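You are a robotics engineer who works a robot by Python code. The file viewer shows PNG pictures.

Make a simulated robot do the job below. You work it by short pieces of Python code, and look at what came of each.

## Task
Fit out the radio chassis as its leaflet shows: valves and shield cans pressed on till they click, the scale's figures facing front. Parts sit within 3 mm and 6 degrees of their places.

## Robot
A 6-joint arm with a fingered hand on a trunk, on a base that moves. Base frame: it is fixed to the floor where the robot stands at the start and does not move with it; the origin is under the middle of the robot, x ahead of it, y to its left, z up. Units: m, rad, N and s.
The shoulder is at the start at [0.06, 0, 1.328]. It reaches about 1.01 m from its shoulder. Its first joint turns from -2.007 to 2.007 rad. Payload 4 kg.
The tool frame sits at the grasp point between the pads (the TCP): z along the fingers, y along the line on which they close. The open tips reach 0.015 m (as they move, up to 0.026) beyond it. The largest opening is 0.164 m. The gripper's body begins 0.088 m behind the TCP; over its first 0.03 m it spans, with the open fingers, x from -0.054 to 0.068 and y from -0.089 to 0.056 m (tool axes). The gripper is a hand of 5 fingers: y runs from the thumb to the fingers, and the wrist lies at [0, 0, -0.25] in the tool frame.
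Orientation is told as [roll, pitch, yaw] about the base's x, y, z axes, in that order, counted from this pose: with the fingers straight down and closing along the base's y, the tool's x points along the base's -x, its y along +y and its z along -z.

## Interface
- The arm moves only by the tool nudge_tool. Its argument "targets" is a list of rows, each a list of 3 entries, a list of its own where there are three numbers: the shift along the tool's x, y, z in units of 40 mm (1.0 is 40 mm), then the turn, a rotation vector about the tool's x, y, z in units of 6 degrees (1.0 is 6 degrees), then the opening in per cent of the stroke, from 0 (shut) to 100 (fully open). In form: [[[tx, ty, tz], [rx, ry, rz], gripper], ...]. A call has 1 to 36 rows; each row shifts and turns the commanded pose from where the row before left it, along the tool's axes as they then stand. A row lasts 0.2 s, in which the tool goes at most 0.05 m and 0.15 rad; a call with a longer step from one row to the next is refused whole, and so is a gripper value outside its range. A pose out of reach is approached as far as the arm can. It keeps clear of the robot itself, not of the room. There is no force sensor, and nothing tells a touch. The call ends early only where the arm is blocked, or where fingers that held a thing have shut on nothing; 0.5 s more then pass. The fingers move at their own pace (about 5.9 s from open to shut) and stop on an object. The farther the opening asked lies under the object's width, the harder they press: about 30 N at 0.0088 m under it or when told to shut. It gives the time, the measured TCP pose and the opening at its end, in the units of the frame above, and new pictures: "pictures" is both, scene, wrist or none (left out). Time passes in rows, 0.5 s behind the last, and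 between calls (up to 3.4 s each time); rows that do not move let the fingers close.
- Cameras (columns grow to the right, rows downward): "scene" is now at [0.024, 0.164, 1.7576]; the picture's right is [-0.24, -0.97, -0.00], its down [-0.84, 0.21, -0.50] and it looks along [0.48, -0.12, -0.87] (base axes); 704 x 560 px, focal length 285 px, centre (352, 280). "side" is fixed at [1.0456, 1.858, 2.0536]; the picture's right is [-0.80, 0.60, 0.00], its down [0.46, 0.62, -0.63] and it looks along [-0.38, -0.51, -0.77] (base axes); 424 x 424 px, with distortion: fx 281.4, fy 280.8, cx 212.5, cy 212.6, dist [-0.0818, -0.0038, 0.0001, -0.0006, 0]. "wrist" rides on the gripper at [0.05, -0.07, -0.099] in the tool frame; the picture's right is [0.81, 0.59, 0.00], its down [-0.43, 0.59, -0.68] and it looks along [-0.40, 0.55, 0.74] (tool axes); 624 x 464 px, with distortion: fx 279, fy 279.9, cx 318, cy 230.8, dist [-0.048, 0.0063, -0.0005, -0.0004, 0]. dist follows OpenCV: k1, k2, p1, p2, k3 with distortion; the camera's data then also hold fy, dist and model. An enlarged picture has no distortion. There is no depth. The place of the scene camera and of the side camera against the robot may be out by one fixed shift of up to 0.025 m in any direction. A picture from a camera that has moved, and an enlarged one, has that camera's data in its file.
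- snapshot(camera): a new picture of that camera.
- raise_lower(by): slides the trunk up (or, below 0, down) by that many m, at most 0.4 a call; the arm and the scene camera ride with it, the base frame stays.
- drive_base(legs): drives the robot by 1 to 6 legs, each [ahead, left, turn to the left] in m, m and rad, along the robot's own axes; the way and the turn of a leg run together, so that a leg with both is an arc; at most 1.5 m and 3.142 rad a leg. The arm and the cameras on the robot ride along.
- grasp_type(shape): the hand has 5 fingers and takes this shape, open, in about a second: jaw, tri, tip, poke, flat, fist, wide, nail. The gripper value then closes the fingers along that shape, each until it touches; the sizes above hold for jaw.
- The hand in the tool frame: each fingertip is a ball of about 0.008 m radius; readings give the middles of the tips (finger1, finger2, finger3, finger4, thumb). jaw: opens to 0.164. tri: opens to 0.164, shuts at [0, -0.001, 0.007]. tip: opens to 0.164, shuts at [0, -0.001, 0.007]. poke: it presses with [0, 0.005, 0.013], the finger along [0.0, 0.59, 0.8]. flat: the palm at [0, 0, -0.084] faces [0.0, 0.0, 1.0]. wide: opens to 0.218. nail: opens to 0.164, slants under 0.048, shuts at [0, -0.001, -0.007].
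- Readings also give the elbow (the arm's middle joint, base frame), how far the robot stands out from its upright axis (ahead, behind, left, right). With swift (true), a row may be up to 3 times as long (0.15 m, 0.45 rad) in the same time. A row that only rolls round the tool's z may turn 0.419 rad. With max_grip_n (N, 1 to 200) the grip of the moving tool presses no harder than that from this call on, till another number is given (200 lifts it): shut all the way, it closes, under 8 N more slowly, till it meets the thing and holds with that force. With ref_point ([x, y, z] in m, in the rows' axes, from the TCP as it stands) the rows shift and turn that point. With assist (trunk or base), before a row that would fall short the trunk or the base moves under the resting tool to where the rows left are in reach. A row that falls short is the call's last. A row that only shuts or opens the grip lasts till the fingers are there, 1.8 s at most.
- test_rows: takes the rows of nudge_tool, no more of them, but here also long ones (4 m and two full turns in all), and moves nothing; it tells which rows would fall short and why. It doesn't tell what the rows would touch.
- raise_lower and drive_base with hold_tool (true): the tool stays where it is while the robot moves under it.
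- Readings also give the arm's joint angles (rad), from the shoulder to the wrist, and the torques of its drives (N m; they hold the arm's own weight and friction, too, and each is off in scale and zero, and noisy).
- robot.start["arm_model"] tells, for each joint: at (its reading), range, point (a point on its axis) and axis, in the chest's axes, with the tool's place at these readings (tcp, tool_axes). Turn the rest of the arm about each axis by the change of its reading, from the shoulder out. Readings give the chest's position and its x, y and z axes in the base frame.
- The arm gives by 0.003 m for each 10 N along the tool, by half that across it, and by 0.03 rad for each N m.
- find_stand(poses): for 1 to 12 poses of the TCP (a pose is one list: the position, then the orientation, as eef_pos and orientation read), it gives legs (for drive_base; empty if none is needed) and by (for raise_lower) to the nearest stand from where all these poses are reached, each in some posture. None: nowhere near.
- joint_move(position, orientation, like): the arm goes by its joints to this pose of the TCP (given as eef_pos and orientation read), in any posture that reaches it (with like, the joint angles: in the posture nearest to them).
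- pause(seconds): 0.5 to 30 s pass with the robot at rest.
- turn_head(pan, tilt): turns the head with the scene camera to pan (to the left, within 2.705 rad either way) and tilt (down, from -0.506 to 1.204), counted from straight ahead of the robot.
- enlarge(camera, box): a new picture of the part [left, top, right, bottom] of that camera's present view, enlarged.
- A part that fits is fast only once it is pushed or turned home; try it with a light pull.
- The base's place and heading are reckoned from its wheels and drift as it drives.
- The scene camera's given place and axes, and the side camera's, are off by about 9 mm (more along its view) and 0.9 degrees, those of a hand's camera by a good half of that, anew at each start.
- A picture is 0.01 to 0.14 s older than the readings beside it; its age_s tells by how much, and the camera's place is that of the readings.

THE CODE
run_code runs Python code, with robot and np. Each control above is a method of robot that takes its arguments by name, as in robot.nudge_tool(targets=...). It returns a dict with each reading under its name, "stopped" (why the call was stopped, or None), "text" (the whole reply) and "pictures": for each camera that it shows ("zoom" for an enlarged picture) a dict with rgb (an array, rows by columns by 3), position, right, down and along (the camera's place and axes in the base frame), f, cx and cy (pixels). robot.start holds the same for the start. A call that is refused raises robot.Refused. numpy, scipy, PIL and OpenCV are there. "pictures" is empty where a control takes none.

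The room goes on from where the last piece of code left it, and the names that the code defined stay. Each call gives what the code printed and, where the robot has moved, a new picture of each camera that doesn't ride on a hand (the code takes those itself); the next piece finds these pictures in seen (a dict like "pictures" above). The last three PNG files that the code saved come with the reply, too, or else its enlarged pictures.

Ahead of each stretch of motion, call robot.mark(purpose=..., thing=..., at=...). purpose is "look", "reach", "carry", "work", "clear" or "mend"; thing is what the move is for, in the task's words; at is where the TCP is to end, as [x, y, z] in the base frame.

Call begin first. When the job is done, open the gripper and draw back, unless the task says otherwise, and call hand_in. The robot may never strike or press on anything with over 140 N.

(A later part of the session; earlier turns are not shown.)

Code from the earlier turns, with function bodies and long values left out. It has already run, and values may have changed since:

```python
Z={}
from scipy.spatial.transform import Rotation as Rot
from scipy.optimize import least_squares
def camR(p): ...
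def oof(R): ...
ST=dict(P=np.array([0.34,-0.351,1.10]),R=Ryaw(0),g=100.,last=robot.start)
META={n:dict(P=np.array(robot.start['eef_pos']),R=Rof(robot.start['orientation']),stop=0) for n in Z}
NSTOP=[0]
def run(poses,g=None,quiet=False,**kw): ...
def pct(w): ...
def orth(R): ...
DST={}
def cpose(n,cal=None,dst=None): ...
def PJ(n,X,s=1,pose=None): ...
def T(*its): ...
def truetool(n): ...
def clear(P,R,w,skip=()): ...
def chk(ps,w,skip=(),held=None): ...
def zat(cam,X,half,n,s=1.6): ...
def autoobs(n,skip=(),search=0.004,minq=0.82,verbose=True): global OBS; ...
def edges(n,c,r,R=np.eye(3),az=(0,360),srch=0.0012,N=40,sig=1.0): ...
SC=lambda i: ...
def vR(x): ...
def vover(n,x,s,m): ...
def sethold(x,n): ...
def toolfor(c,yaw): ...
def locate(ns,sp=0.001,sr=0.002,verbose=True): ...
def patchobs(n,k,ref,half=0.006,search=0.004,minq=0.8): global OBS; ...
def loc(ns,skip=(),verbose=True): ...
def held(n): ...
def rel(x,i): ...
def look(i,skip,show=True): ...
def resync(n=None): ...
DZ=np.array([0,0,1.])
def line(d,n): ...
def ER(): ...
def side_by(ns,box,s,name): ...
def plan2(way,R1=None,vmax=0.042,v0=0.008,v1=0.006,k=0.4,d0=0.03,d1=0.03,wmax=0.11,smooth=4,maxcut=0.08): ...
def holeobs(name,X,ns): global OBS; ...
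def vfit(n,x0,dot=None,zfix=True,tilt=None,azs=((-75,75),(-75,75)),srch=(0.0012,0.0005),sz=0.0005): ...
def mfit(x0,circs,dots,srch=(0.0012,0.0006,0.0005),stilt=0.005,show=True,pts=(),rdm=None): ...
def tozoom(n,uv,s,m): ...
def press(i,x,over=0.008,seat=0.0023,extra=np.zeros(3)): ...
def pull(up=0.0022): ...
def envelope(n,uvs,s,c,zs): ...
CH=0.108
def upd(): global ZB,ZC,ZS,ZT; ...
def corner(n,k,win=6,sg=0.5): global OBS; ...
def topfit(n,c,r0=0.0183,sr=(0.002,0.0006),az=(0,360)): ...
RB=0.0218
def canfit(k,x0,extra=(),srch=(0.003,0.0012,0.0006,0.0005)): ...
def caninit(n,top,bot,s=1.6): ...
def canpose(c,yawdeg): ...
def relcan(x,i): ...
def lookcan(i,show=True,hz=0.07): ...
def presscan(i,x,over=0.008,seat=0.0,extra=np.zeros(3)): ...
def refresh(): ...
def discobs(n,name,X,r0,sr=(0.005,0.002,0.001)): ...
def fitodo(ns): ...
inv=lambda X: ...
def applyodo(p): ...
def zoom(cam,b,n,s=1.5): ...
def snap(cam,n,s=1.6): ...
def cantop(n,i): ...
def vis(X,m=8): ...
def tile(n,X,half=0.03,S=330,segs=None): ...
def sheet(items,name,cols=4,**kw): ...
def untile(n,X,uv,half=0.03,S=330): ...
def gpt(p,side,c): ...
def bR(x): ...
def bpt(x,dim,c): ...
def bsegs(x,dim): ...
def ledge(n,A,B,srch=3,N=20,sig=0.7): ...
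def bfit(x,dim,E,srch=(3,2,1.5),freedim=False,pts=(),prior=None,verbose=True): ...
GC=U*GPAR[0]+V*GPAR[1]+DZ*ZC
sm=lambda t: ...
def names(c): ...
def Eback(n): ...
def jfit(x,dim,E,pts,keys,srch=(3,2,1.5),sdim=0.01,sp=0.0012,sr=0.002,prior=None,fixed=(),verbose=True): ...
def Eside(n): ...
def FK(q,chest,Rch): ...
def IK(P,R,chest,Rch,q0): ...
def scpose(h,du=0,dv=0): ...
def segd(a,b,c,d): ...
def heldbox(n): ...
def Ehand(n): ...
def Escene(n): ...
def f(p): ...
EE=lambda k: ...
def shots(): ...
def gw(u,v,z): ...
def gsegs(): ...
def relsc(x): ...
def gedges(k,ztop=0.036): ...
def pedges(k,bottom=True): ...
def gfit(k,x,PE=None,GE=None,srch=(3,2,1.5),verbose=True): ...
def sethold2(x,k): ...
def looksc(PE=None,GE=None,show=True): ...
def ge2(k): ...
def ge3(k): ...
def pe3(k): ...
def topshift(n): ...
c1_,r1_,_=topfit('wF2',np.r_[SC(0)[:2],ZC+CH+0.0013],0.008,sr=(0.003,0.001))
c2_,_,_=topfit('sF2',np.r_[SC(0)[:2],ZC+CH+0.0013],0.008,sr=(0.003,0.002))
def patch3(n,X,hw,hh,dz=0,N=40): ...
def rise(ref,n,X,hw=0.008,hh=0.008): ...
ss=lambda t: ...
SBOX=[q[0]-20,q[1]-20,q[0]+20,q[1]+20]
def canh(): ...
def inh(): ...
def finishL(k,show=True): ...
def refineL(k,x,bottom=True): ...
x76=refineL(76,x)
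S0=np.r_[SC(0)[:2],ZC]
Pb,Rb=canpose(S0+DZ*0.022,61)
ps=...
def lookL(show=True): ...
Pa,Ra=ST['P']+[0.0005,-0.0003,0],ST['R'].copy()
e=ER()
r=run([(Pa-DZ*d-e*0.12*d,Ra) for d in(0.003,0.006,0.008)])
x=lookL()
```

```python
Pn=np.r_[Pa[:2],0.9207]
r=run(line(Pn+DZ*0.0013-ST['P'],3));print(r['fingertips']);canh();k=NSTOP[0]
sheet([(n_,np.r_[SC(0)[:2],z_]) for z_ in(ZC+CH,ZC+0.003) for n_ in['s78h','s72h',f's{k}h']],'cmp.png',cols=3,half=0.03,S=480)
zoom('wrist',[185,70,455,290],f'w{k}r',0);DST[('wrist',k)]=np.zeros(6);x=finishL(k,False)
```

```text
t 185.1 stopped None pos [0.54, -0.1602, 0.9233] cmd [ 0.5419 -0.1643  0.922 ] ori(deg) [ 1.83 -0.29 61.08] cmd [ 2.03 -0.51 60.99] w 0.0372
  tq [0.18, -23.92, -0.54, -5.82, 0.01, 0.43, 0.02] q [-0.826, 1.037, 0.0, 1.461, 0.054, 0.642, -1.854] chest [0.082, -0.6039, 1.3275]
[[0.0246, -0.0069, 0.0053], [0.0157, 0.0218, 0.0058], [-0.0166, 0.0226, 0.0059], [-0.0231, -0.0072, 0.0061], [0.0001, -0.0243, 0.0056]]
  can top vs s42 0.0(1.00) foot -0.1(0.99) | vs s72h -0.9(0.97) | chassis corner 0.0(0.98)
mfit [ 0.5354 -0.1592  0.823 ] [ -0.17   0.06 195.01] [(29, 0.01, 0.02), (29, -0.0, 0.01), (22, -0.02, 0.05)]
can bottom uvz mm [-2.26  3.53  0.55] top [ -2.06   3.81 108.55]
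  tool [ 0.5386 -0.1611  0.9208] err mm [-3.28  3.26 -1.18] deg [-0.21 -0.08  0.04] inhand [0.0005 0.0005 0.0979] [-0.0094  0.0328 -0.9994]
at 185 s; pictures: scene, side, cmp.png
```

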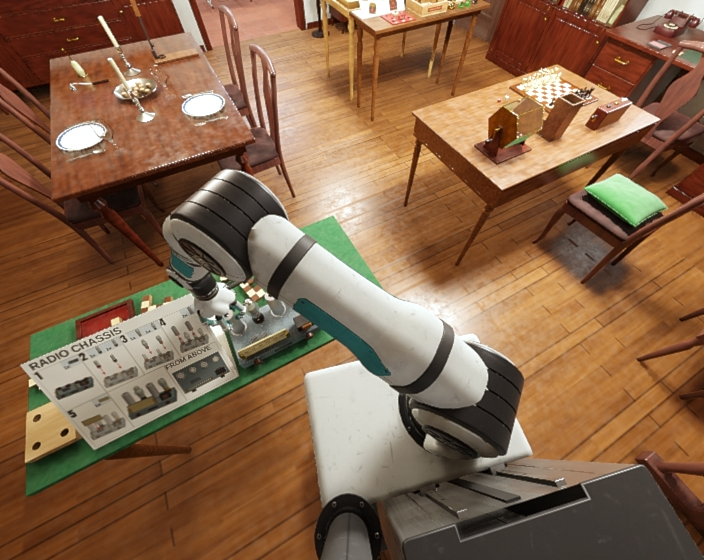

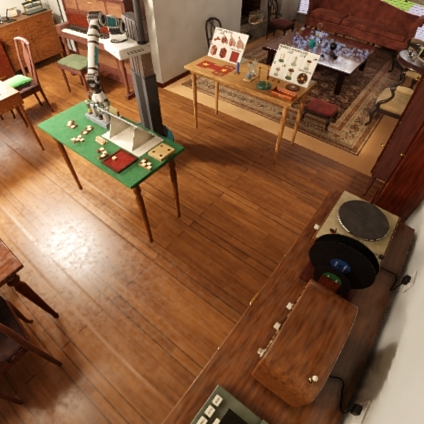

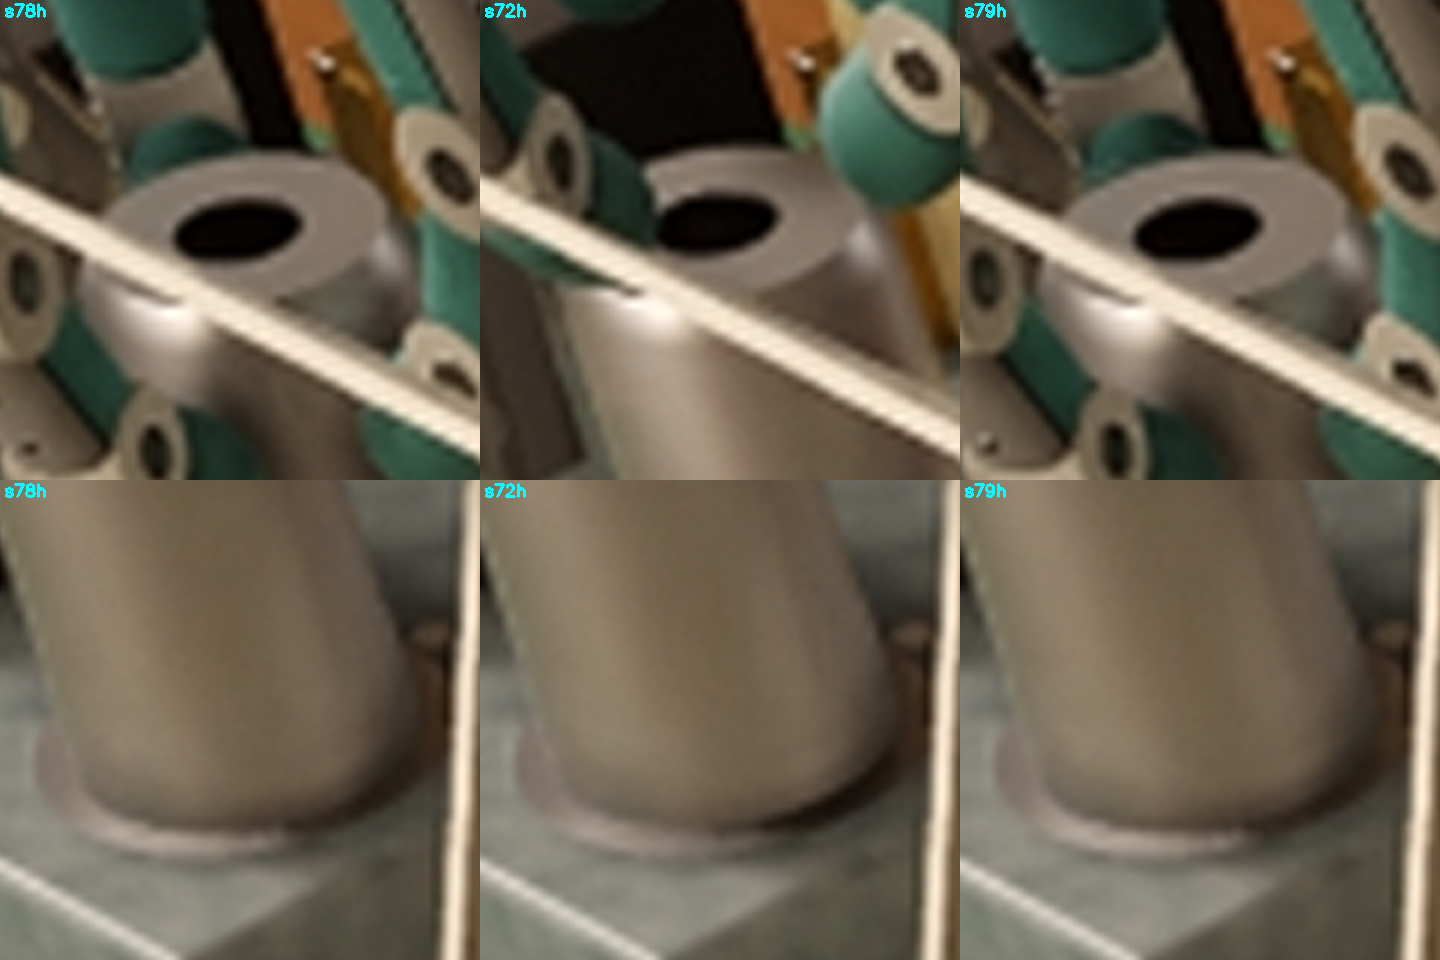

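```python
Pn=np.r_[Pa[:2],0.9203]
Pend=np.array([0.50,-0.21,1.10])
robot.mark(purpose='clear',thing='left shield can',at=Pend.tolist())
r=run([(Pn,Ra)]*2,0.,max_grip_n=3);print(r['fingertips']);canh()
sh=Ra[:,1]*[1,1,0]*0.0022
r=run([(Pn+sh*0.15,Ra),(Pn+sh*0.6,Ra),(Pn+sh,Ra)],pct(0.049));print(r['fingertips']);canh();k=NSTOP[0]
sheet([(n_,np.r_[SC(0)[:2],z_]) for z_ in(ZC+CH,ZC+0.003) for n_ in['s78h','s72h',f's{k}h']],'cmp.png',cols=3,half=0.03,S=480)
zoom('wrist',[185,70,455,290],f'w{k}r',1.6)
```

```text
t 186.0 stopped None pos [0.5399, -0.1605, 0.9238] cmd [ 0.5419 -0.1643  0.9203] ori(deg) [ 1.83 -0.46 60.96] cmd [ 2.03 -0.51 60.99] w 0.037
  tq [0.44, -20.69, -0.14, -4.14, -0.03, 0.68, 0.04] q [-0.826, 1.035, 0.0, 1.464, 0.056, 0.639, -1.855] chest [0.0818, -0.604, 1.3278]
[[0.0266, -0.0078, 0.006], [0.0159, 0.0231, 0.0064], [-0.0165, 0.023, 0.0079], [-0.0248, -0.0071, 0.0055], [0.0002, -0.0251, 0.0056]]
  can top vs s42 0.0(0.99) foot 0.0(0.99) | vs s72h -0.9(0.96) | chassis corner 0.0(0.98)
t 187.6 stopped None pos [0.538, -0.1596, 0.9198] cmd [ 0.5399 -0.1633  0.9203] ori(deg) [ 1.78 -0.34 60.96] cmd [ 2.03 -0.51 60.99] w 0.0488
  tq [0.18, -23.46, -0.14, -6.11, 0.01, -0.14, 0.1] q [-0.829, 1.038, 0.0, 1.466, 0.054, 0.639, -1.85] chest [0.0819, -0.604, 1.3278]
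[[0.031, -0.0105, 0.0064], [0.0184, 0.0277, 0.0066], [-0.02, 0.0274, 0.007], [-0.031, -0.0105, 0.007], [0.0, -0.033, 0.0057]]
  can top vs s42 0.0(1.00) foot -0.1(0.99) | vs s72h -0.9(0.97) | chassis corner 0.0(0.98)
at 188 s; pictures: scene, side, cmp.png, w81r.png
```

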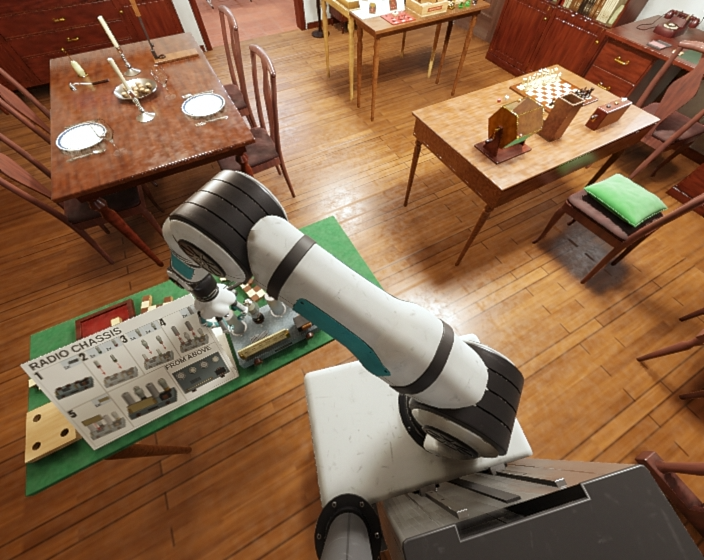

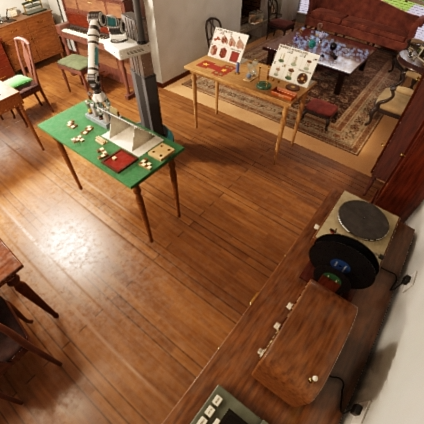

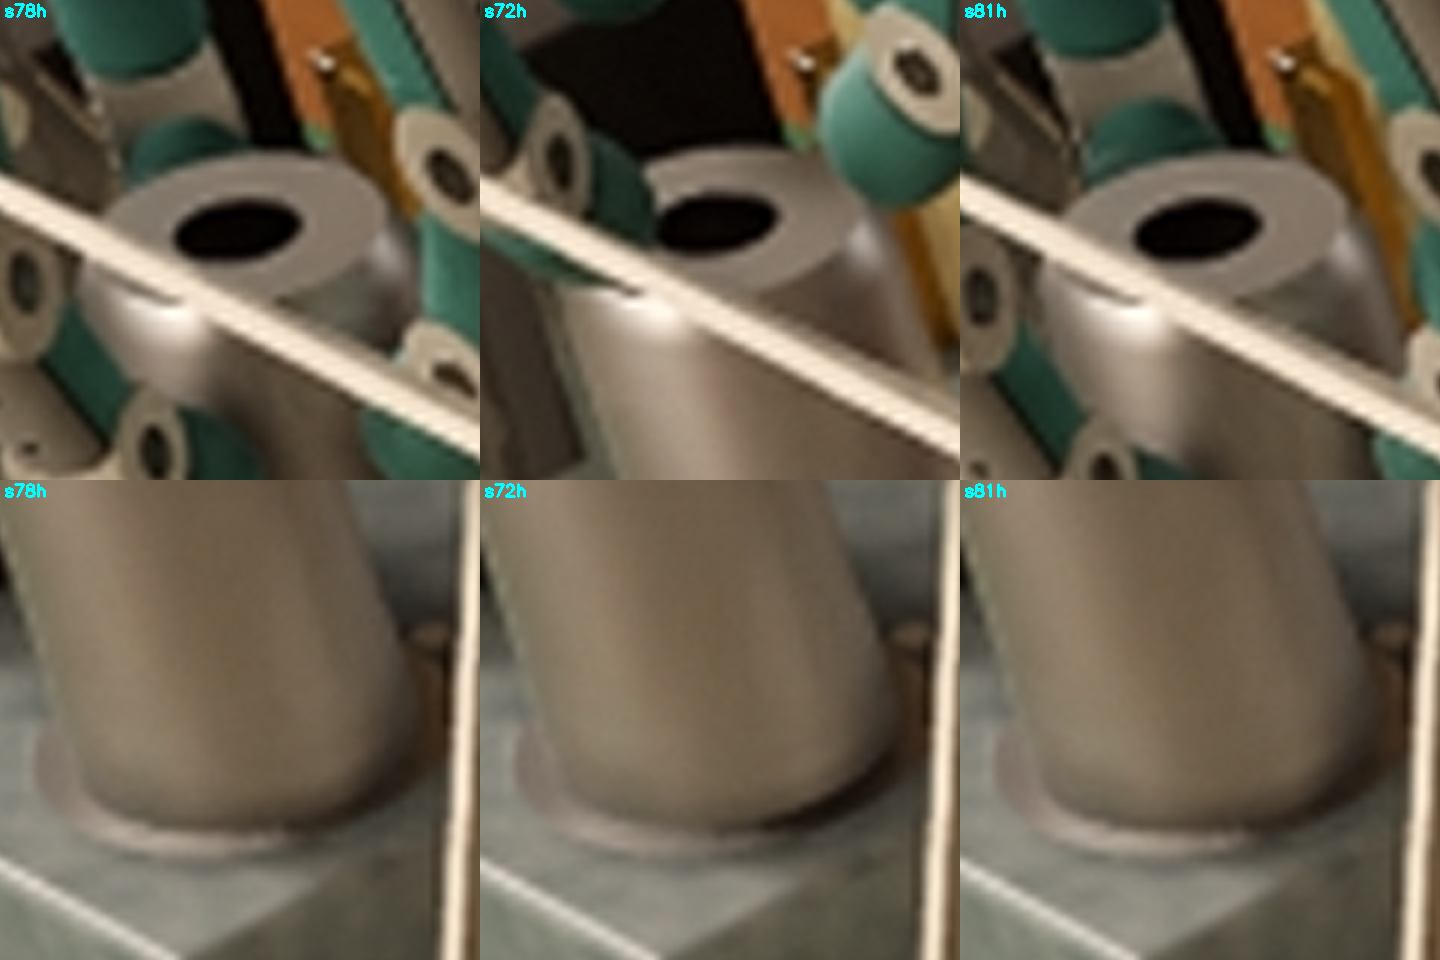

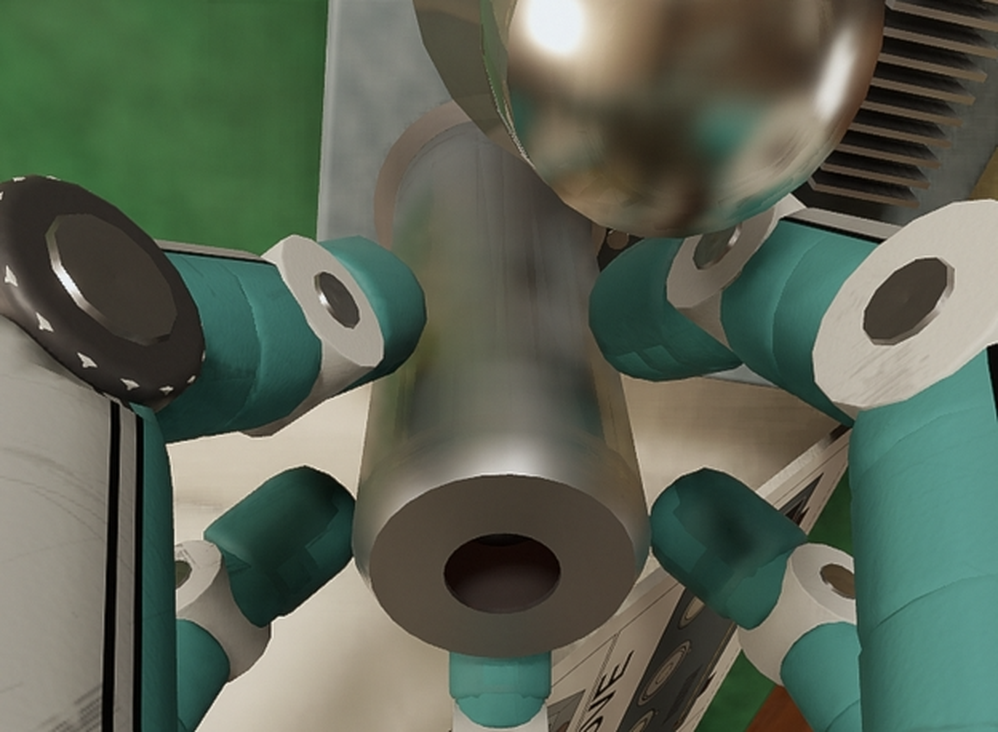

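```python
DST[('wrist',81)]=np.zeros(6);x=canfit(81,caninit('w81r',(502,574),(497,122)));P,R=truetool('w81r');top=x[:3]+vR(x)[:,2]*CH;off=P-top;print(off)
if np.linalg.norm(off[:2])<0.0035:
    ST['P']=np.r_[SC(0)[:2],ZC+0.0012+CH]+off;Pa=ST['P'].copy()
    ps=plan2([np.r_[Pa[:2]-off[:2]*0.5,Pa[2]+0.02],np.r_[Pa[:2]-off[:2]*0.5,1.06],Pend],ST['R'],v0=0.006,v1=0.012)
    gs=[ST['g'] if P_[2]<1.04 else pct(0.075) for P_,_ in ps]
    if chk(ps,0.049,skip=['red'])>1.0:
        r=run(ps,gs,max_grip_n=20);canh();k=NSTOP[0]
        zat('side',SC(1)+DZ*0.06,20,'sG2',2.4);zat('scene',np.array([0.5,-0.26,0.86]),52,'cG',1.5)
        for nm,X in[('canR',np.r_[SC(2)[:2],ZC+CH]),('canL',np.r_[SC(0)[:2],ZC+CH]),('black',np.r_[SC(1)[:2],ZS+0.025]),('black top',np.r_[SC(1)[:2],ZS+0.11]),('yellow',np.r_[SC(3)[:2],ZS+0.012]),('scale',GC+DZ*0.06)]: print(nm,rise('sF2','sG2',X))
        sheet([(n_,np.r_[SC(i)[:2],z_]) for i,z_,ref in[(0,ZC+0.003,'s78h'),(2,ZC+0.003,'s53'),(1,ZS+0.004,'s34'),(3,ZS+0.004,'s26')] for n_ in(ref,'sG2')],'cmp.png',cols=4,half=0.03,S=360)
```

```text
mfit [ 0.536  -0.1615  0.8246] [ -0.72   0.33 195.01] [(30, 0.01, 0.05), (30, -0.01, 0.03), (26, 0.01, 0.06)]
[ 0.0006 -0.0023 -0.0124]
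rows 9 {'leaf': (6.5, 'f3.1', [0.539, -0.164, 0.922]), 'black': (6.2, 'f1.1', [0.539, -0.164, 0.922]), 'canL': (1.7, 'f3.2', [0.539, -0.164, 0.922])}
every row is in reach
t 189.9 stopped None pos [0.4983, -0.2056, 1.1016] cmd [ 0.5  -0.21  1.1 ] ori(deg) [ 1.6  -0.46 60.96] cmd [ 2.03 -0.51 60.99] w 0.0743
  tq [-0.01, -17.64, 0.02, -6.84, -0.07, 0.06, 0.04] q [-0.827, 0.557, 0.0, 1.785, 0.045, 0.798, -1.838] chest [0.0818, -0.6056, 1.3283]
  can top vs s42 0.0(1.00) foot 0.0(0.99) | vs s72h -0.9(0.97) | chassis corner 0.0(0.98)
canR 0.0(1.00)
canL -0.9(0.98)
black 0.0(0.99)
black top 0.0(1.00)
yellow 0.0(0.99)
scale 0.0(1.00)
at 190 s; pictures: scene, side, sG2.png, cG.png, cmp.png
```

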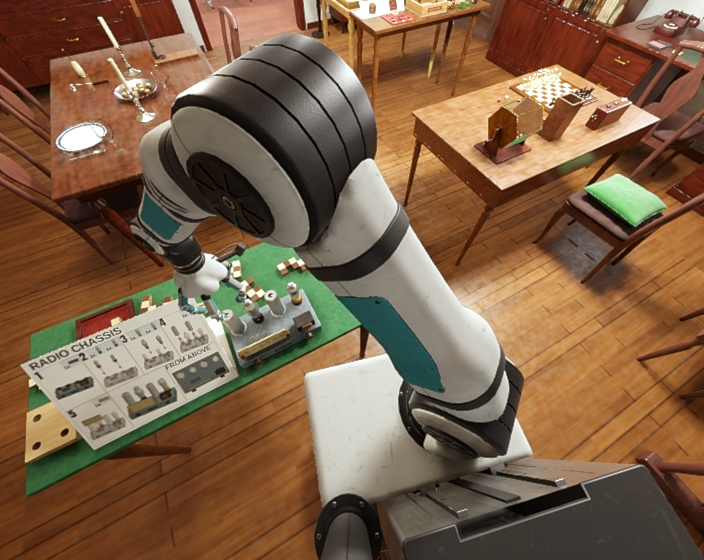

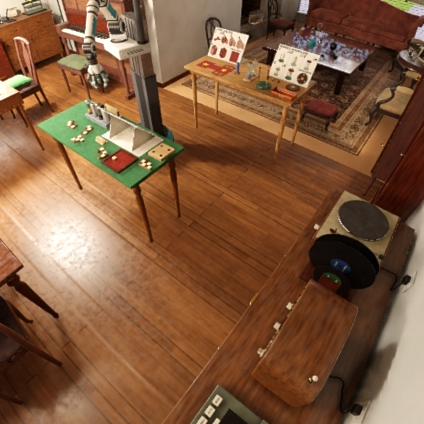

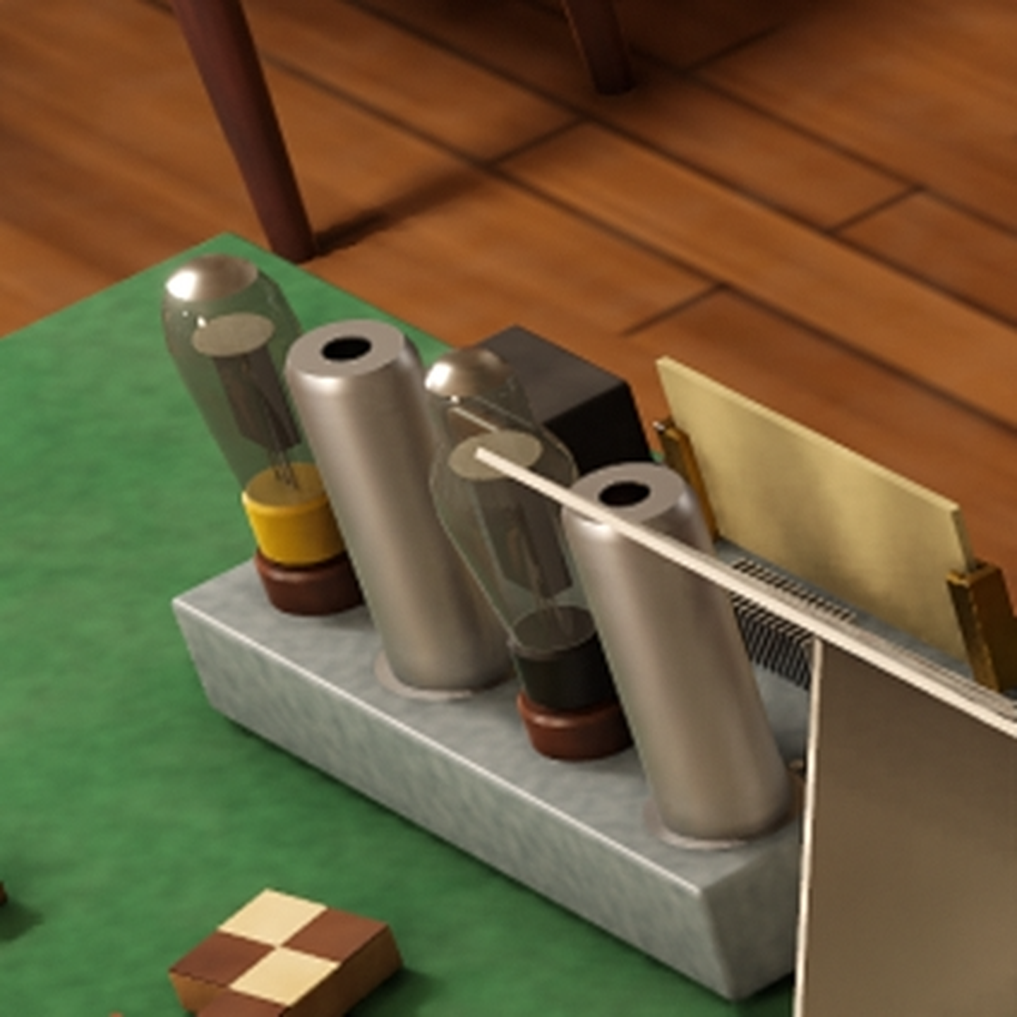

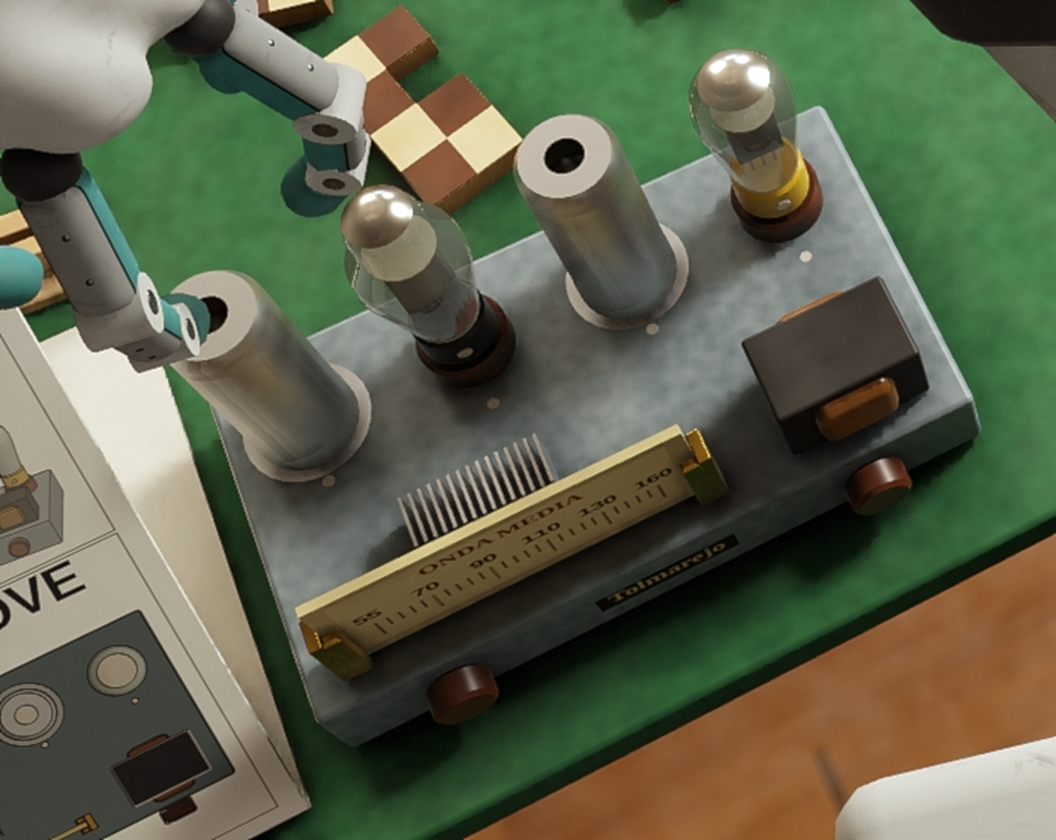

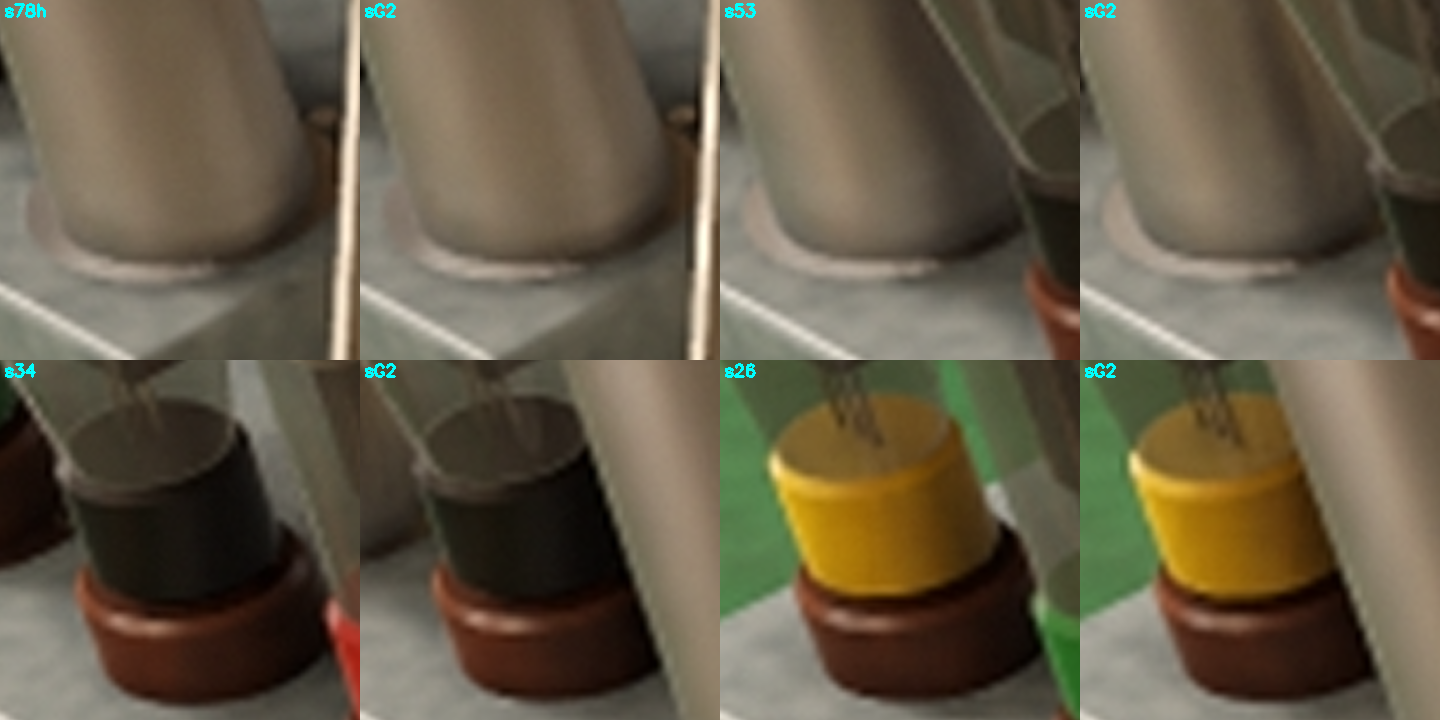

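```python
def reg2(ref,n,X,hw,hh):
    for q in(ref,n): DST[('side',META[q]['stop'])]=np.zeros(6)
    o,_=cpose(n);e=np.cross(X-o,DZ);e/=np.linalg.norm(e)
    def g(A):
        G=np.r_[np.diff(A,axis=0).ravel(),np.diff(A,axis=1).ravel()];return (G-G.mean())/G.std()
    A=g(patch3(ref,X,hw,hh,N=30))
    from scipy.optimize import minimize
    s=minimize(lambda d:-(A*g(patch3(n,X+e*d[0]/1000,hw,hh,d[1]/1000,N=30))).mean(),[0,0],method='Nelder-Mead',options=dict(initial_simplex=[[0,0],[0.5,0],[0,0.5]],xatol=0.01))
    return s.x,-s.fun
for nm,i,ref,n_,hb in[('red',0,'s11','s40',0.016),('green',2,'s19','s27',0.016),('green',2,'s19','s51',0.016),('yellow',3,'s27','sG2',0.016),('black',1,'s35','sG2',0.016)]:
    o,_=cpose(n_);X=np.r_[SC(i)[:2],ZS];e=np.cross(X-o,DZ);e/=np.linalg.norm(e)
    a,ca=reg2(ref,n_,X+DZ*hb-e*0.005,0.009,0.007);b,cb=reg2(ref,n_,X-DZ*0.018-e*0.008,0.011,0.007)
    print(nm,'valve minus socket (sideways, up) mm',(a-b).round(2),round(ca,2),round(cb,2))
print('red under the lifted can',rise('s40','s76',np.r_[SC(0)[:2],ZS-0.009],0.008,0.005),rise('s40','s76',np.r_[SC(0)[:2],ZS-0.024],0.008,0.004))
```

```text
red valve minus socket (sideways, up) mm [0.07 0.08] 0.96 0.97
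green valve minus socket (sideways, up) mm [0.2  0.05] 0.92 0.98
green valve minus socket (sideways, up) mm [ 0.05 -0.04] 0.96 0.98
yellow valve minus socket (sideways, up) mm [0.12 0.04] 0.96 0.96
black valve minus socket (sideways, up) mm [ 0.03 -0.16] 0.9 0.98
red under the lifted can 0.0(0.98) -0.1(0.98)
at 190 s; pictures: none, as the robot has not moved
```

Request:
hand_in()

```text
Handed in.
```

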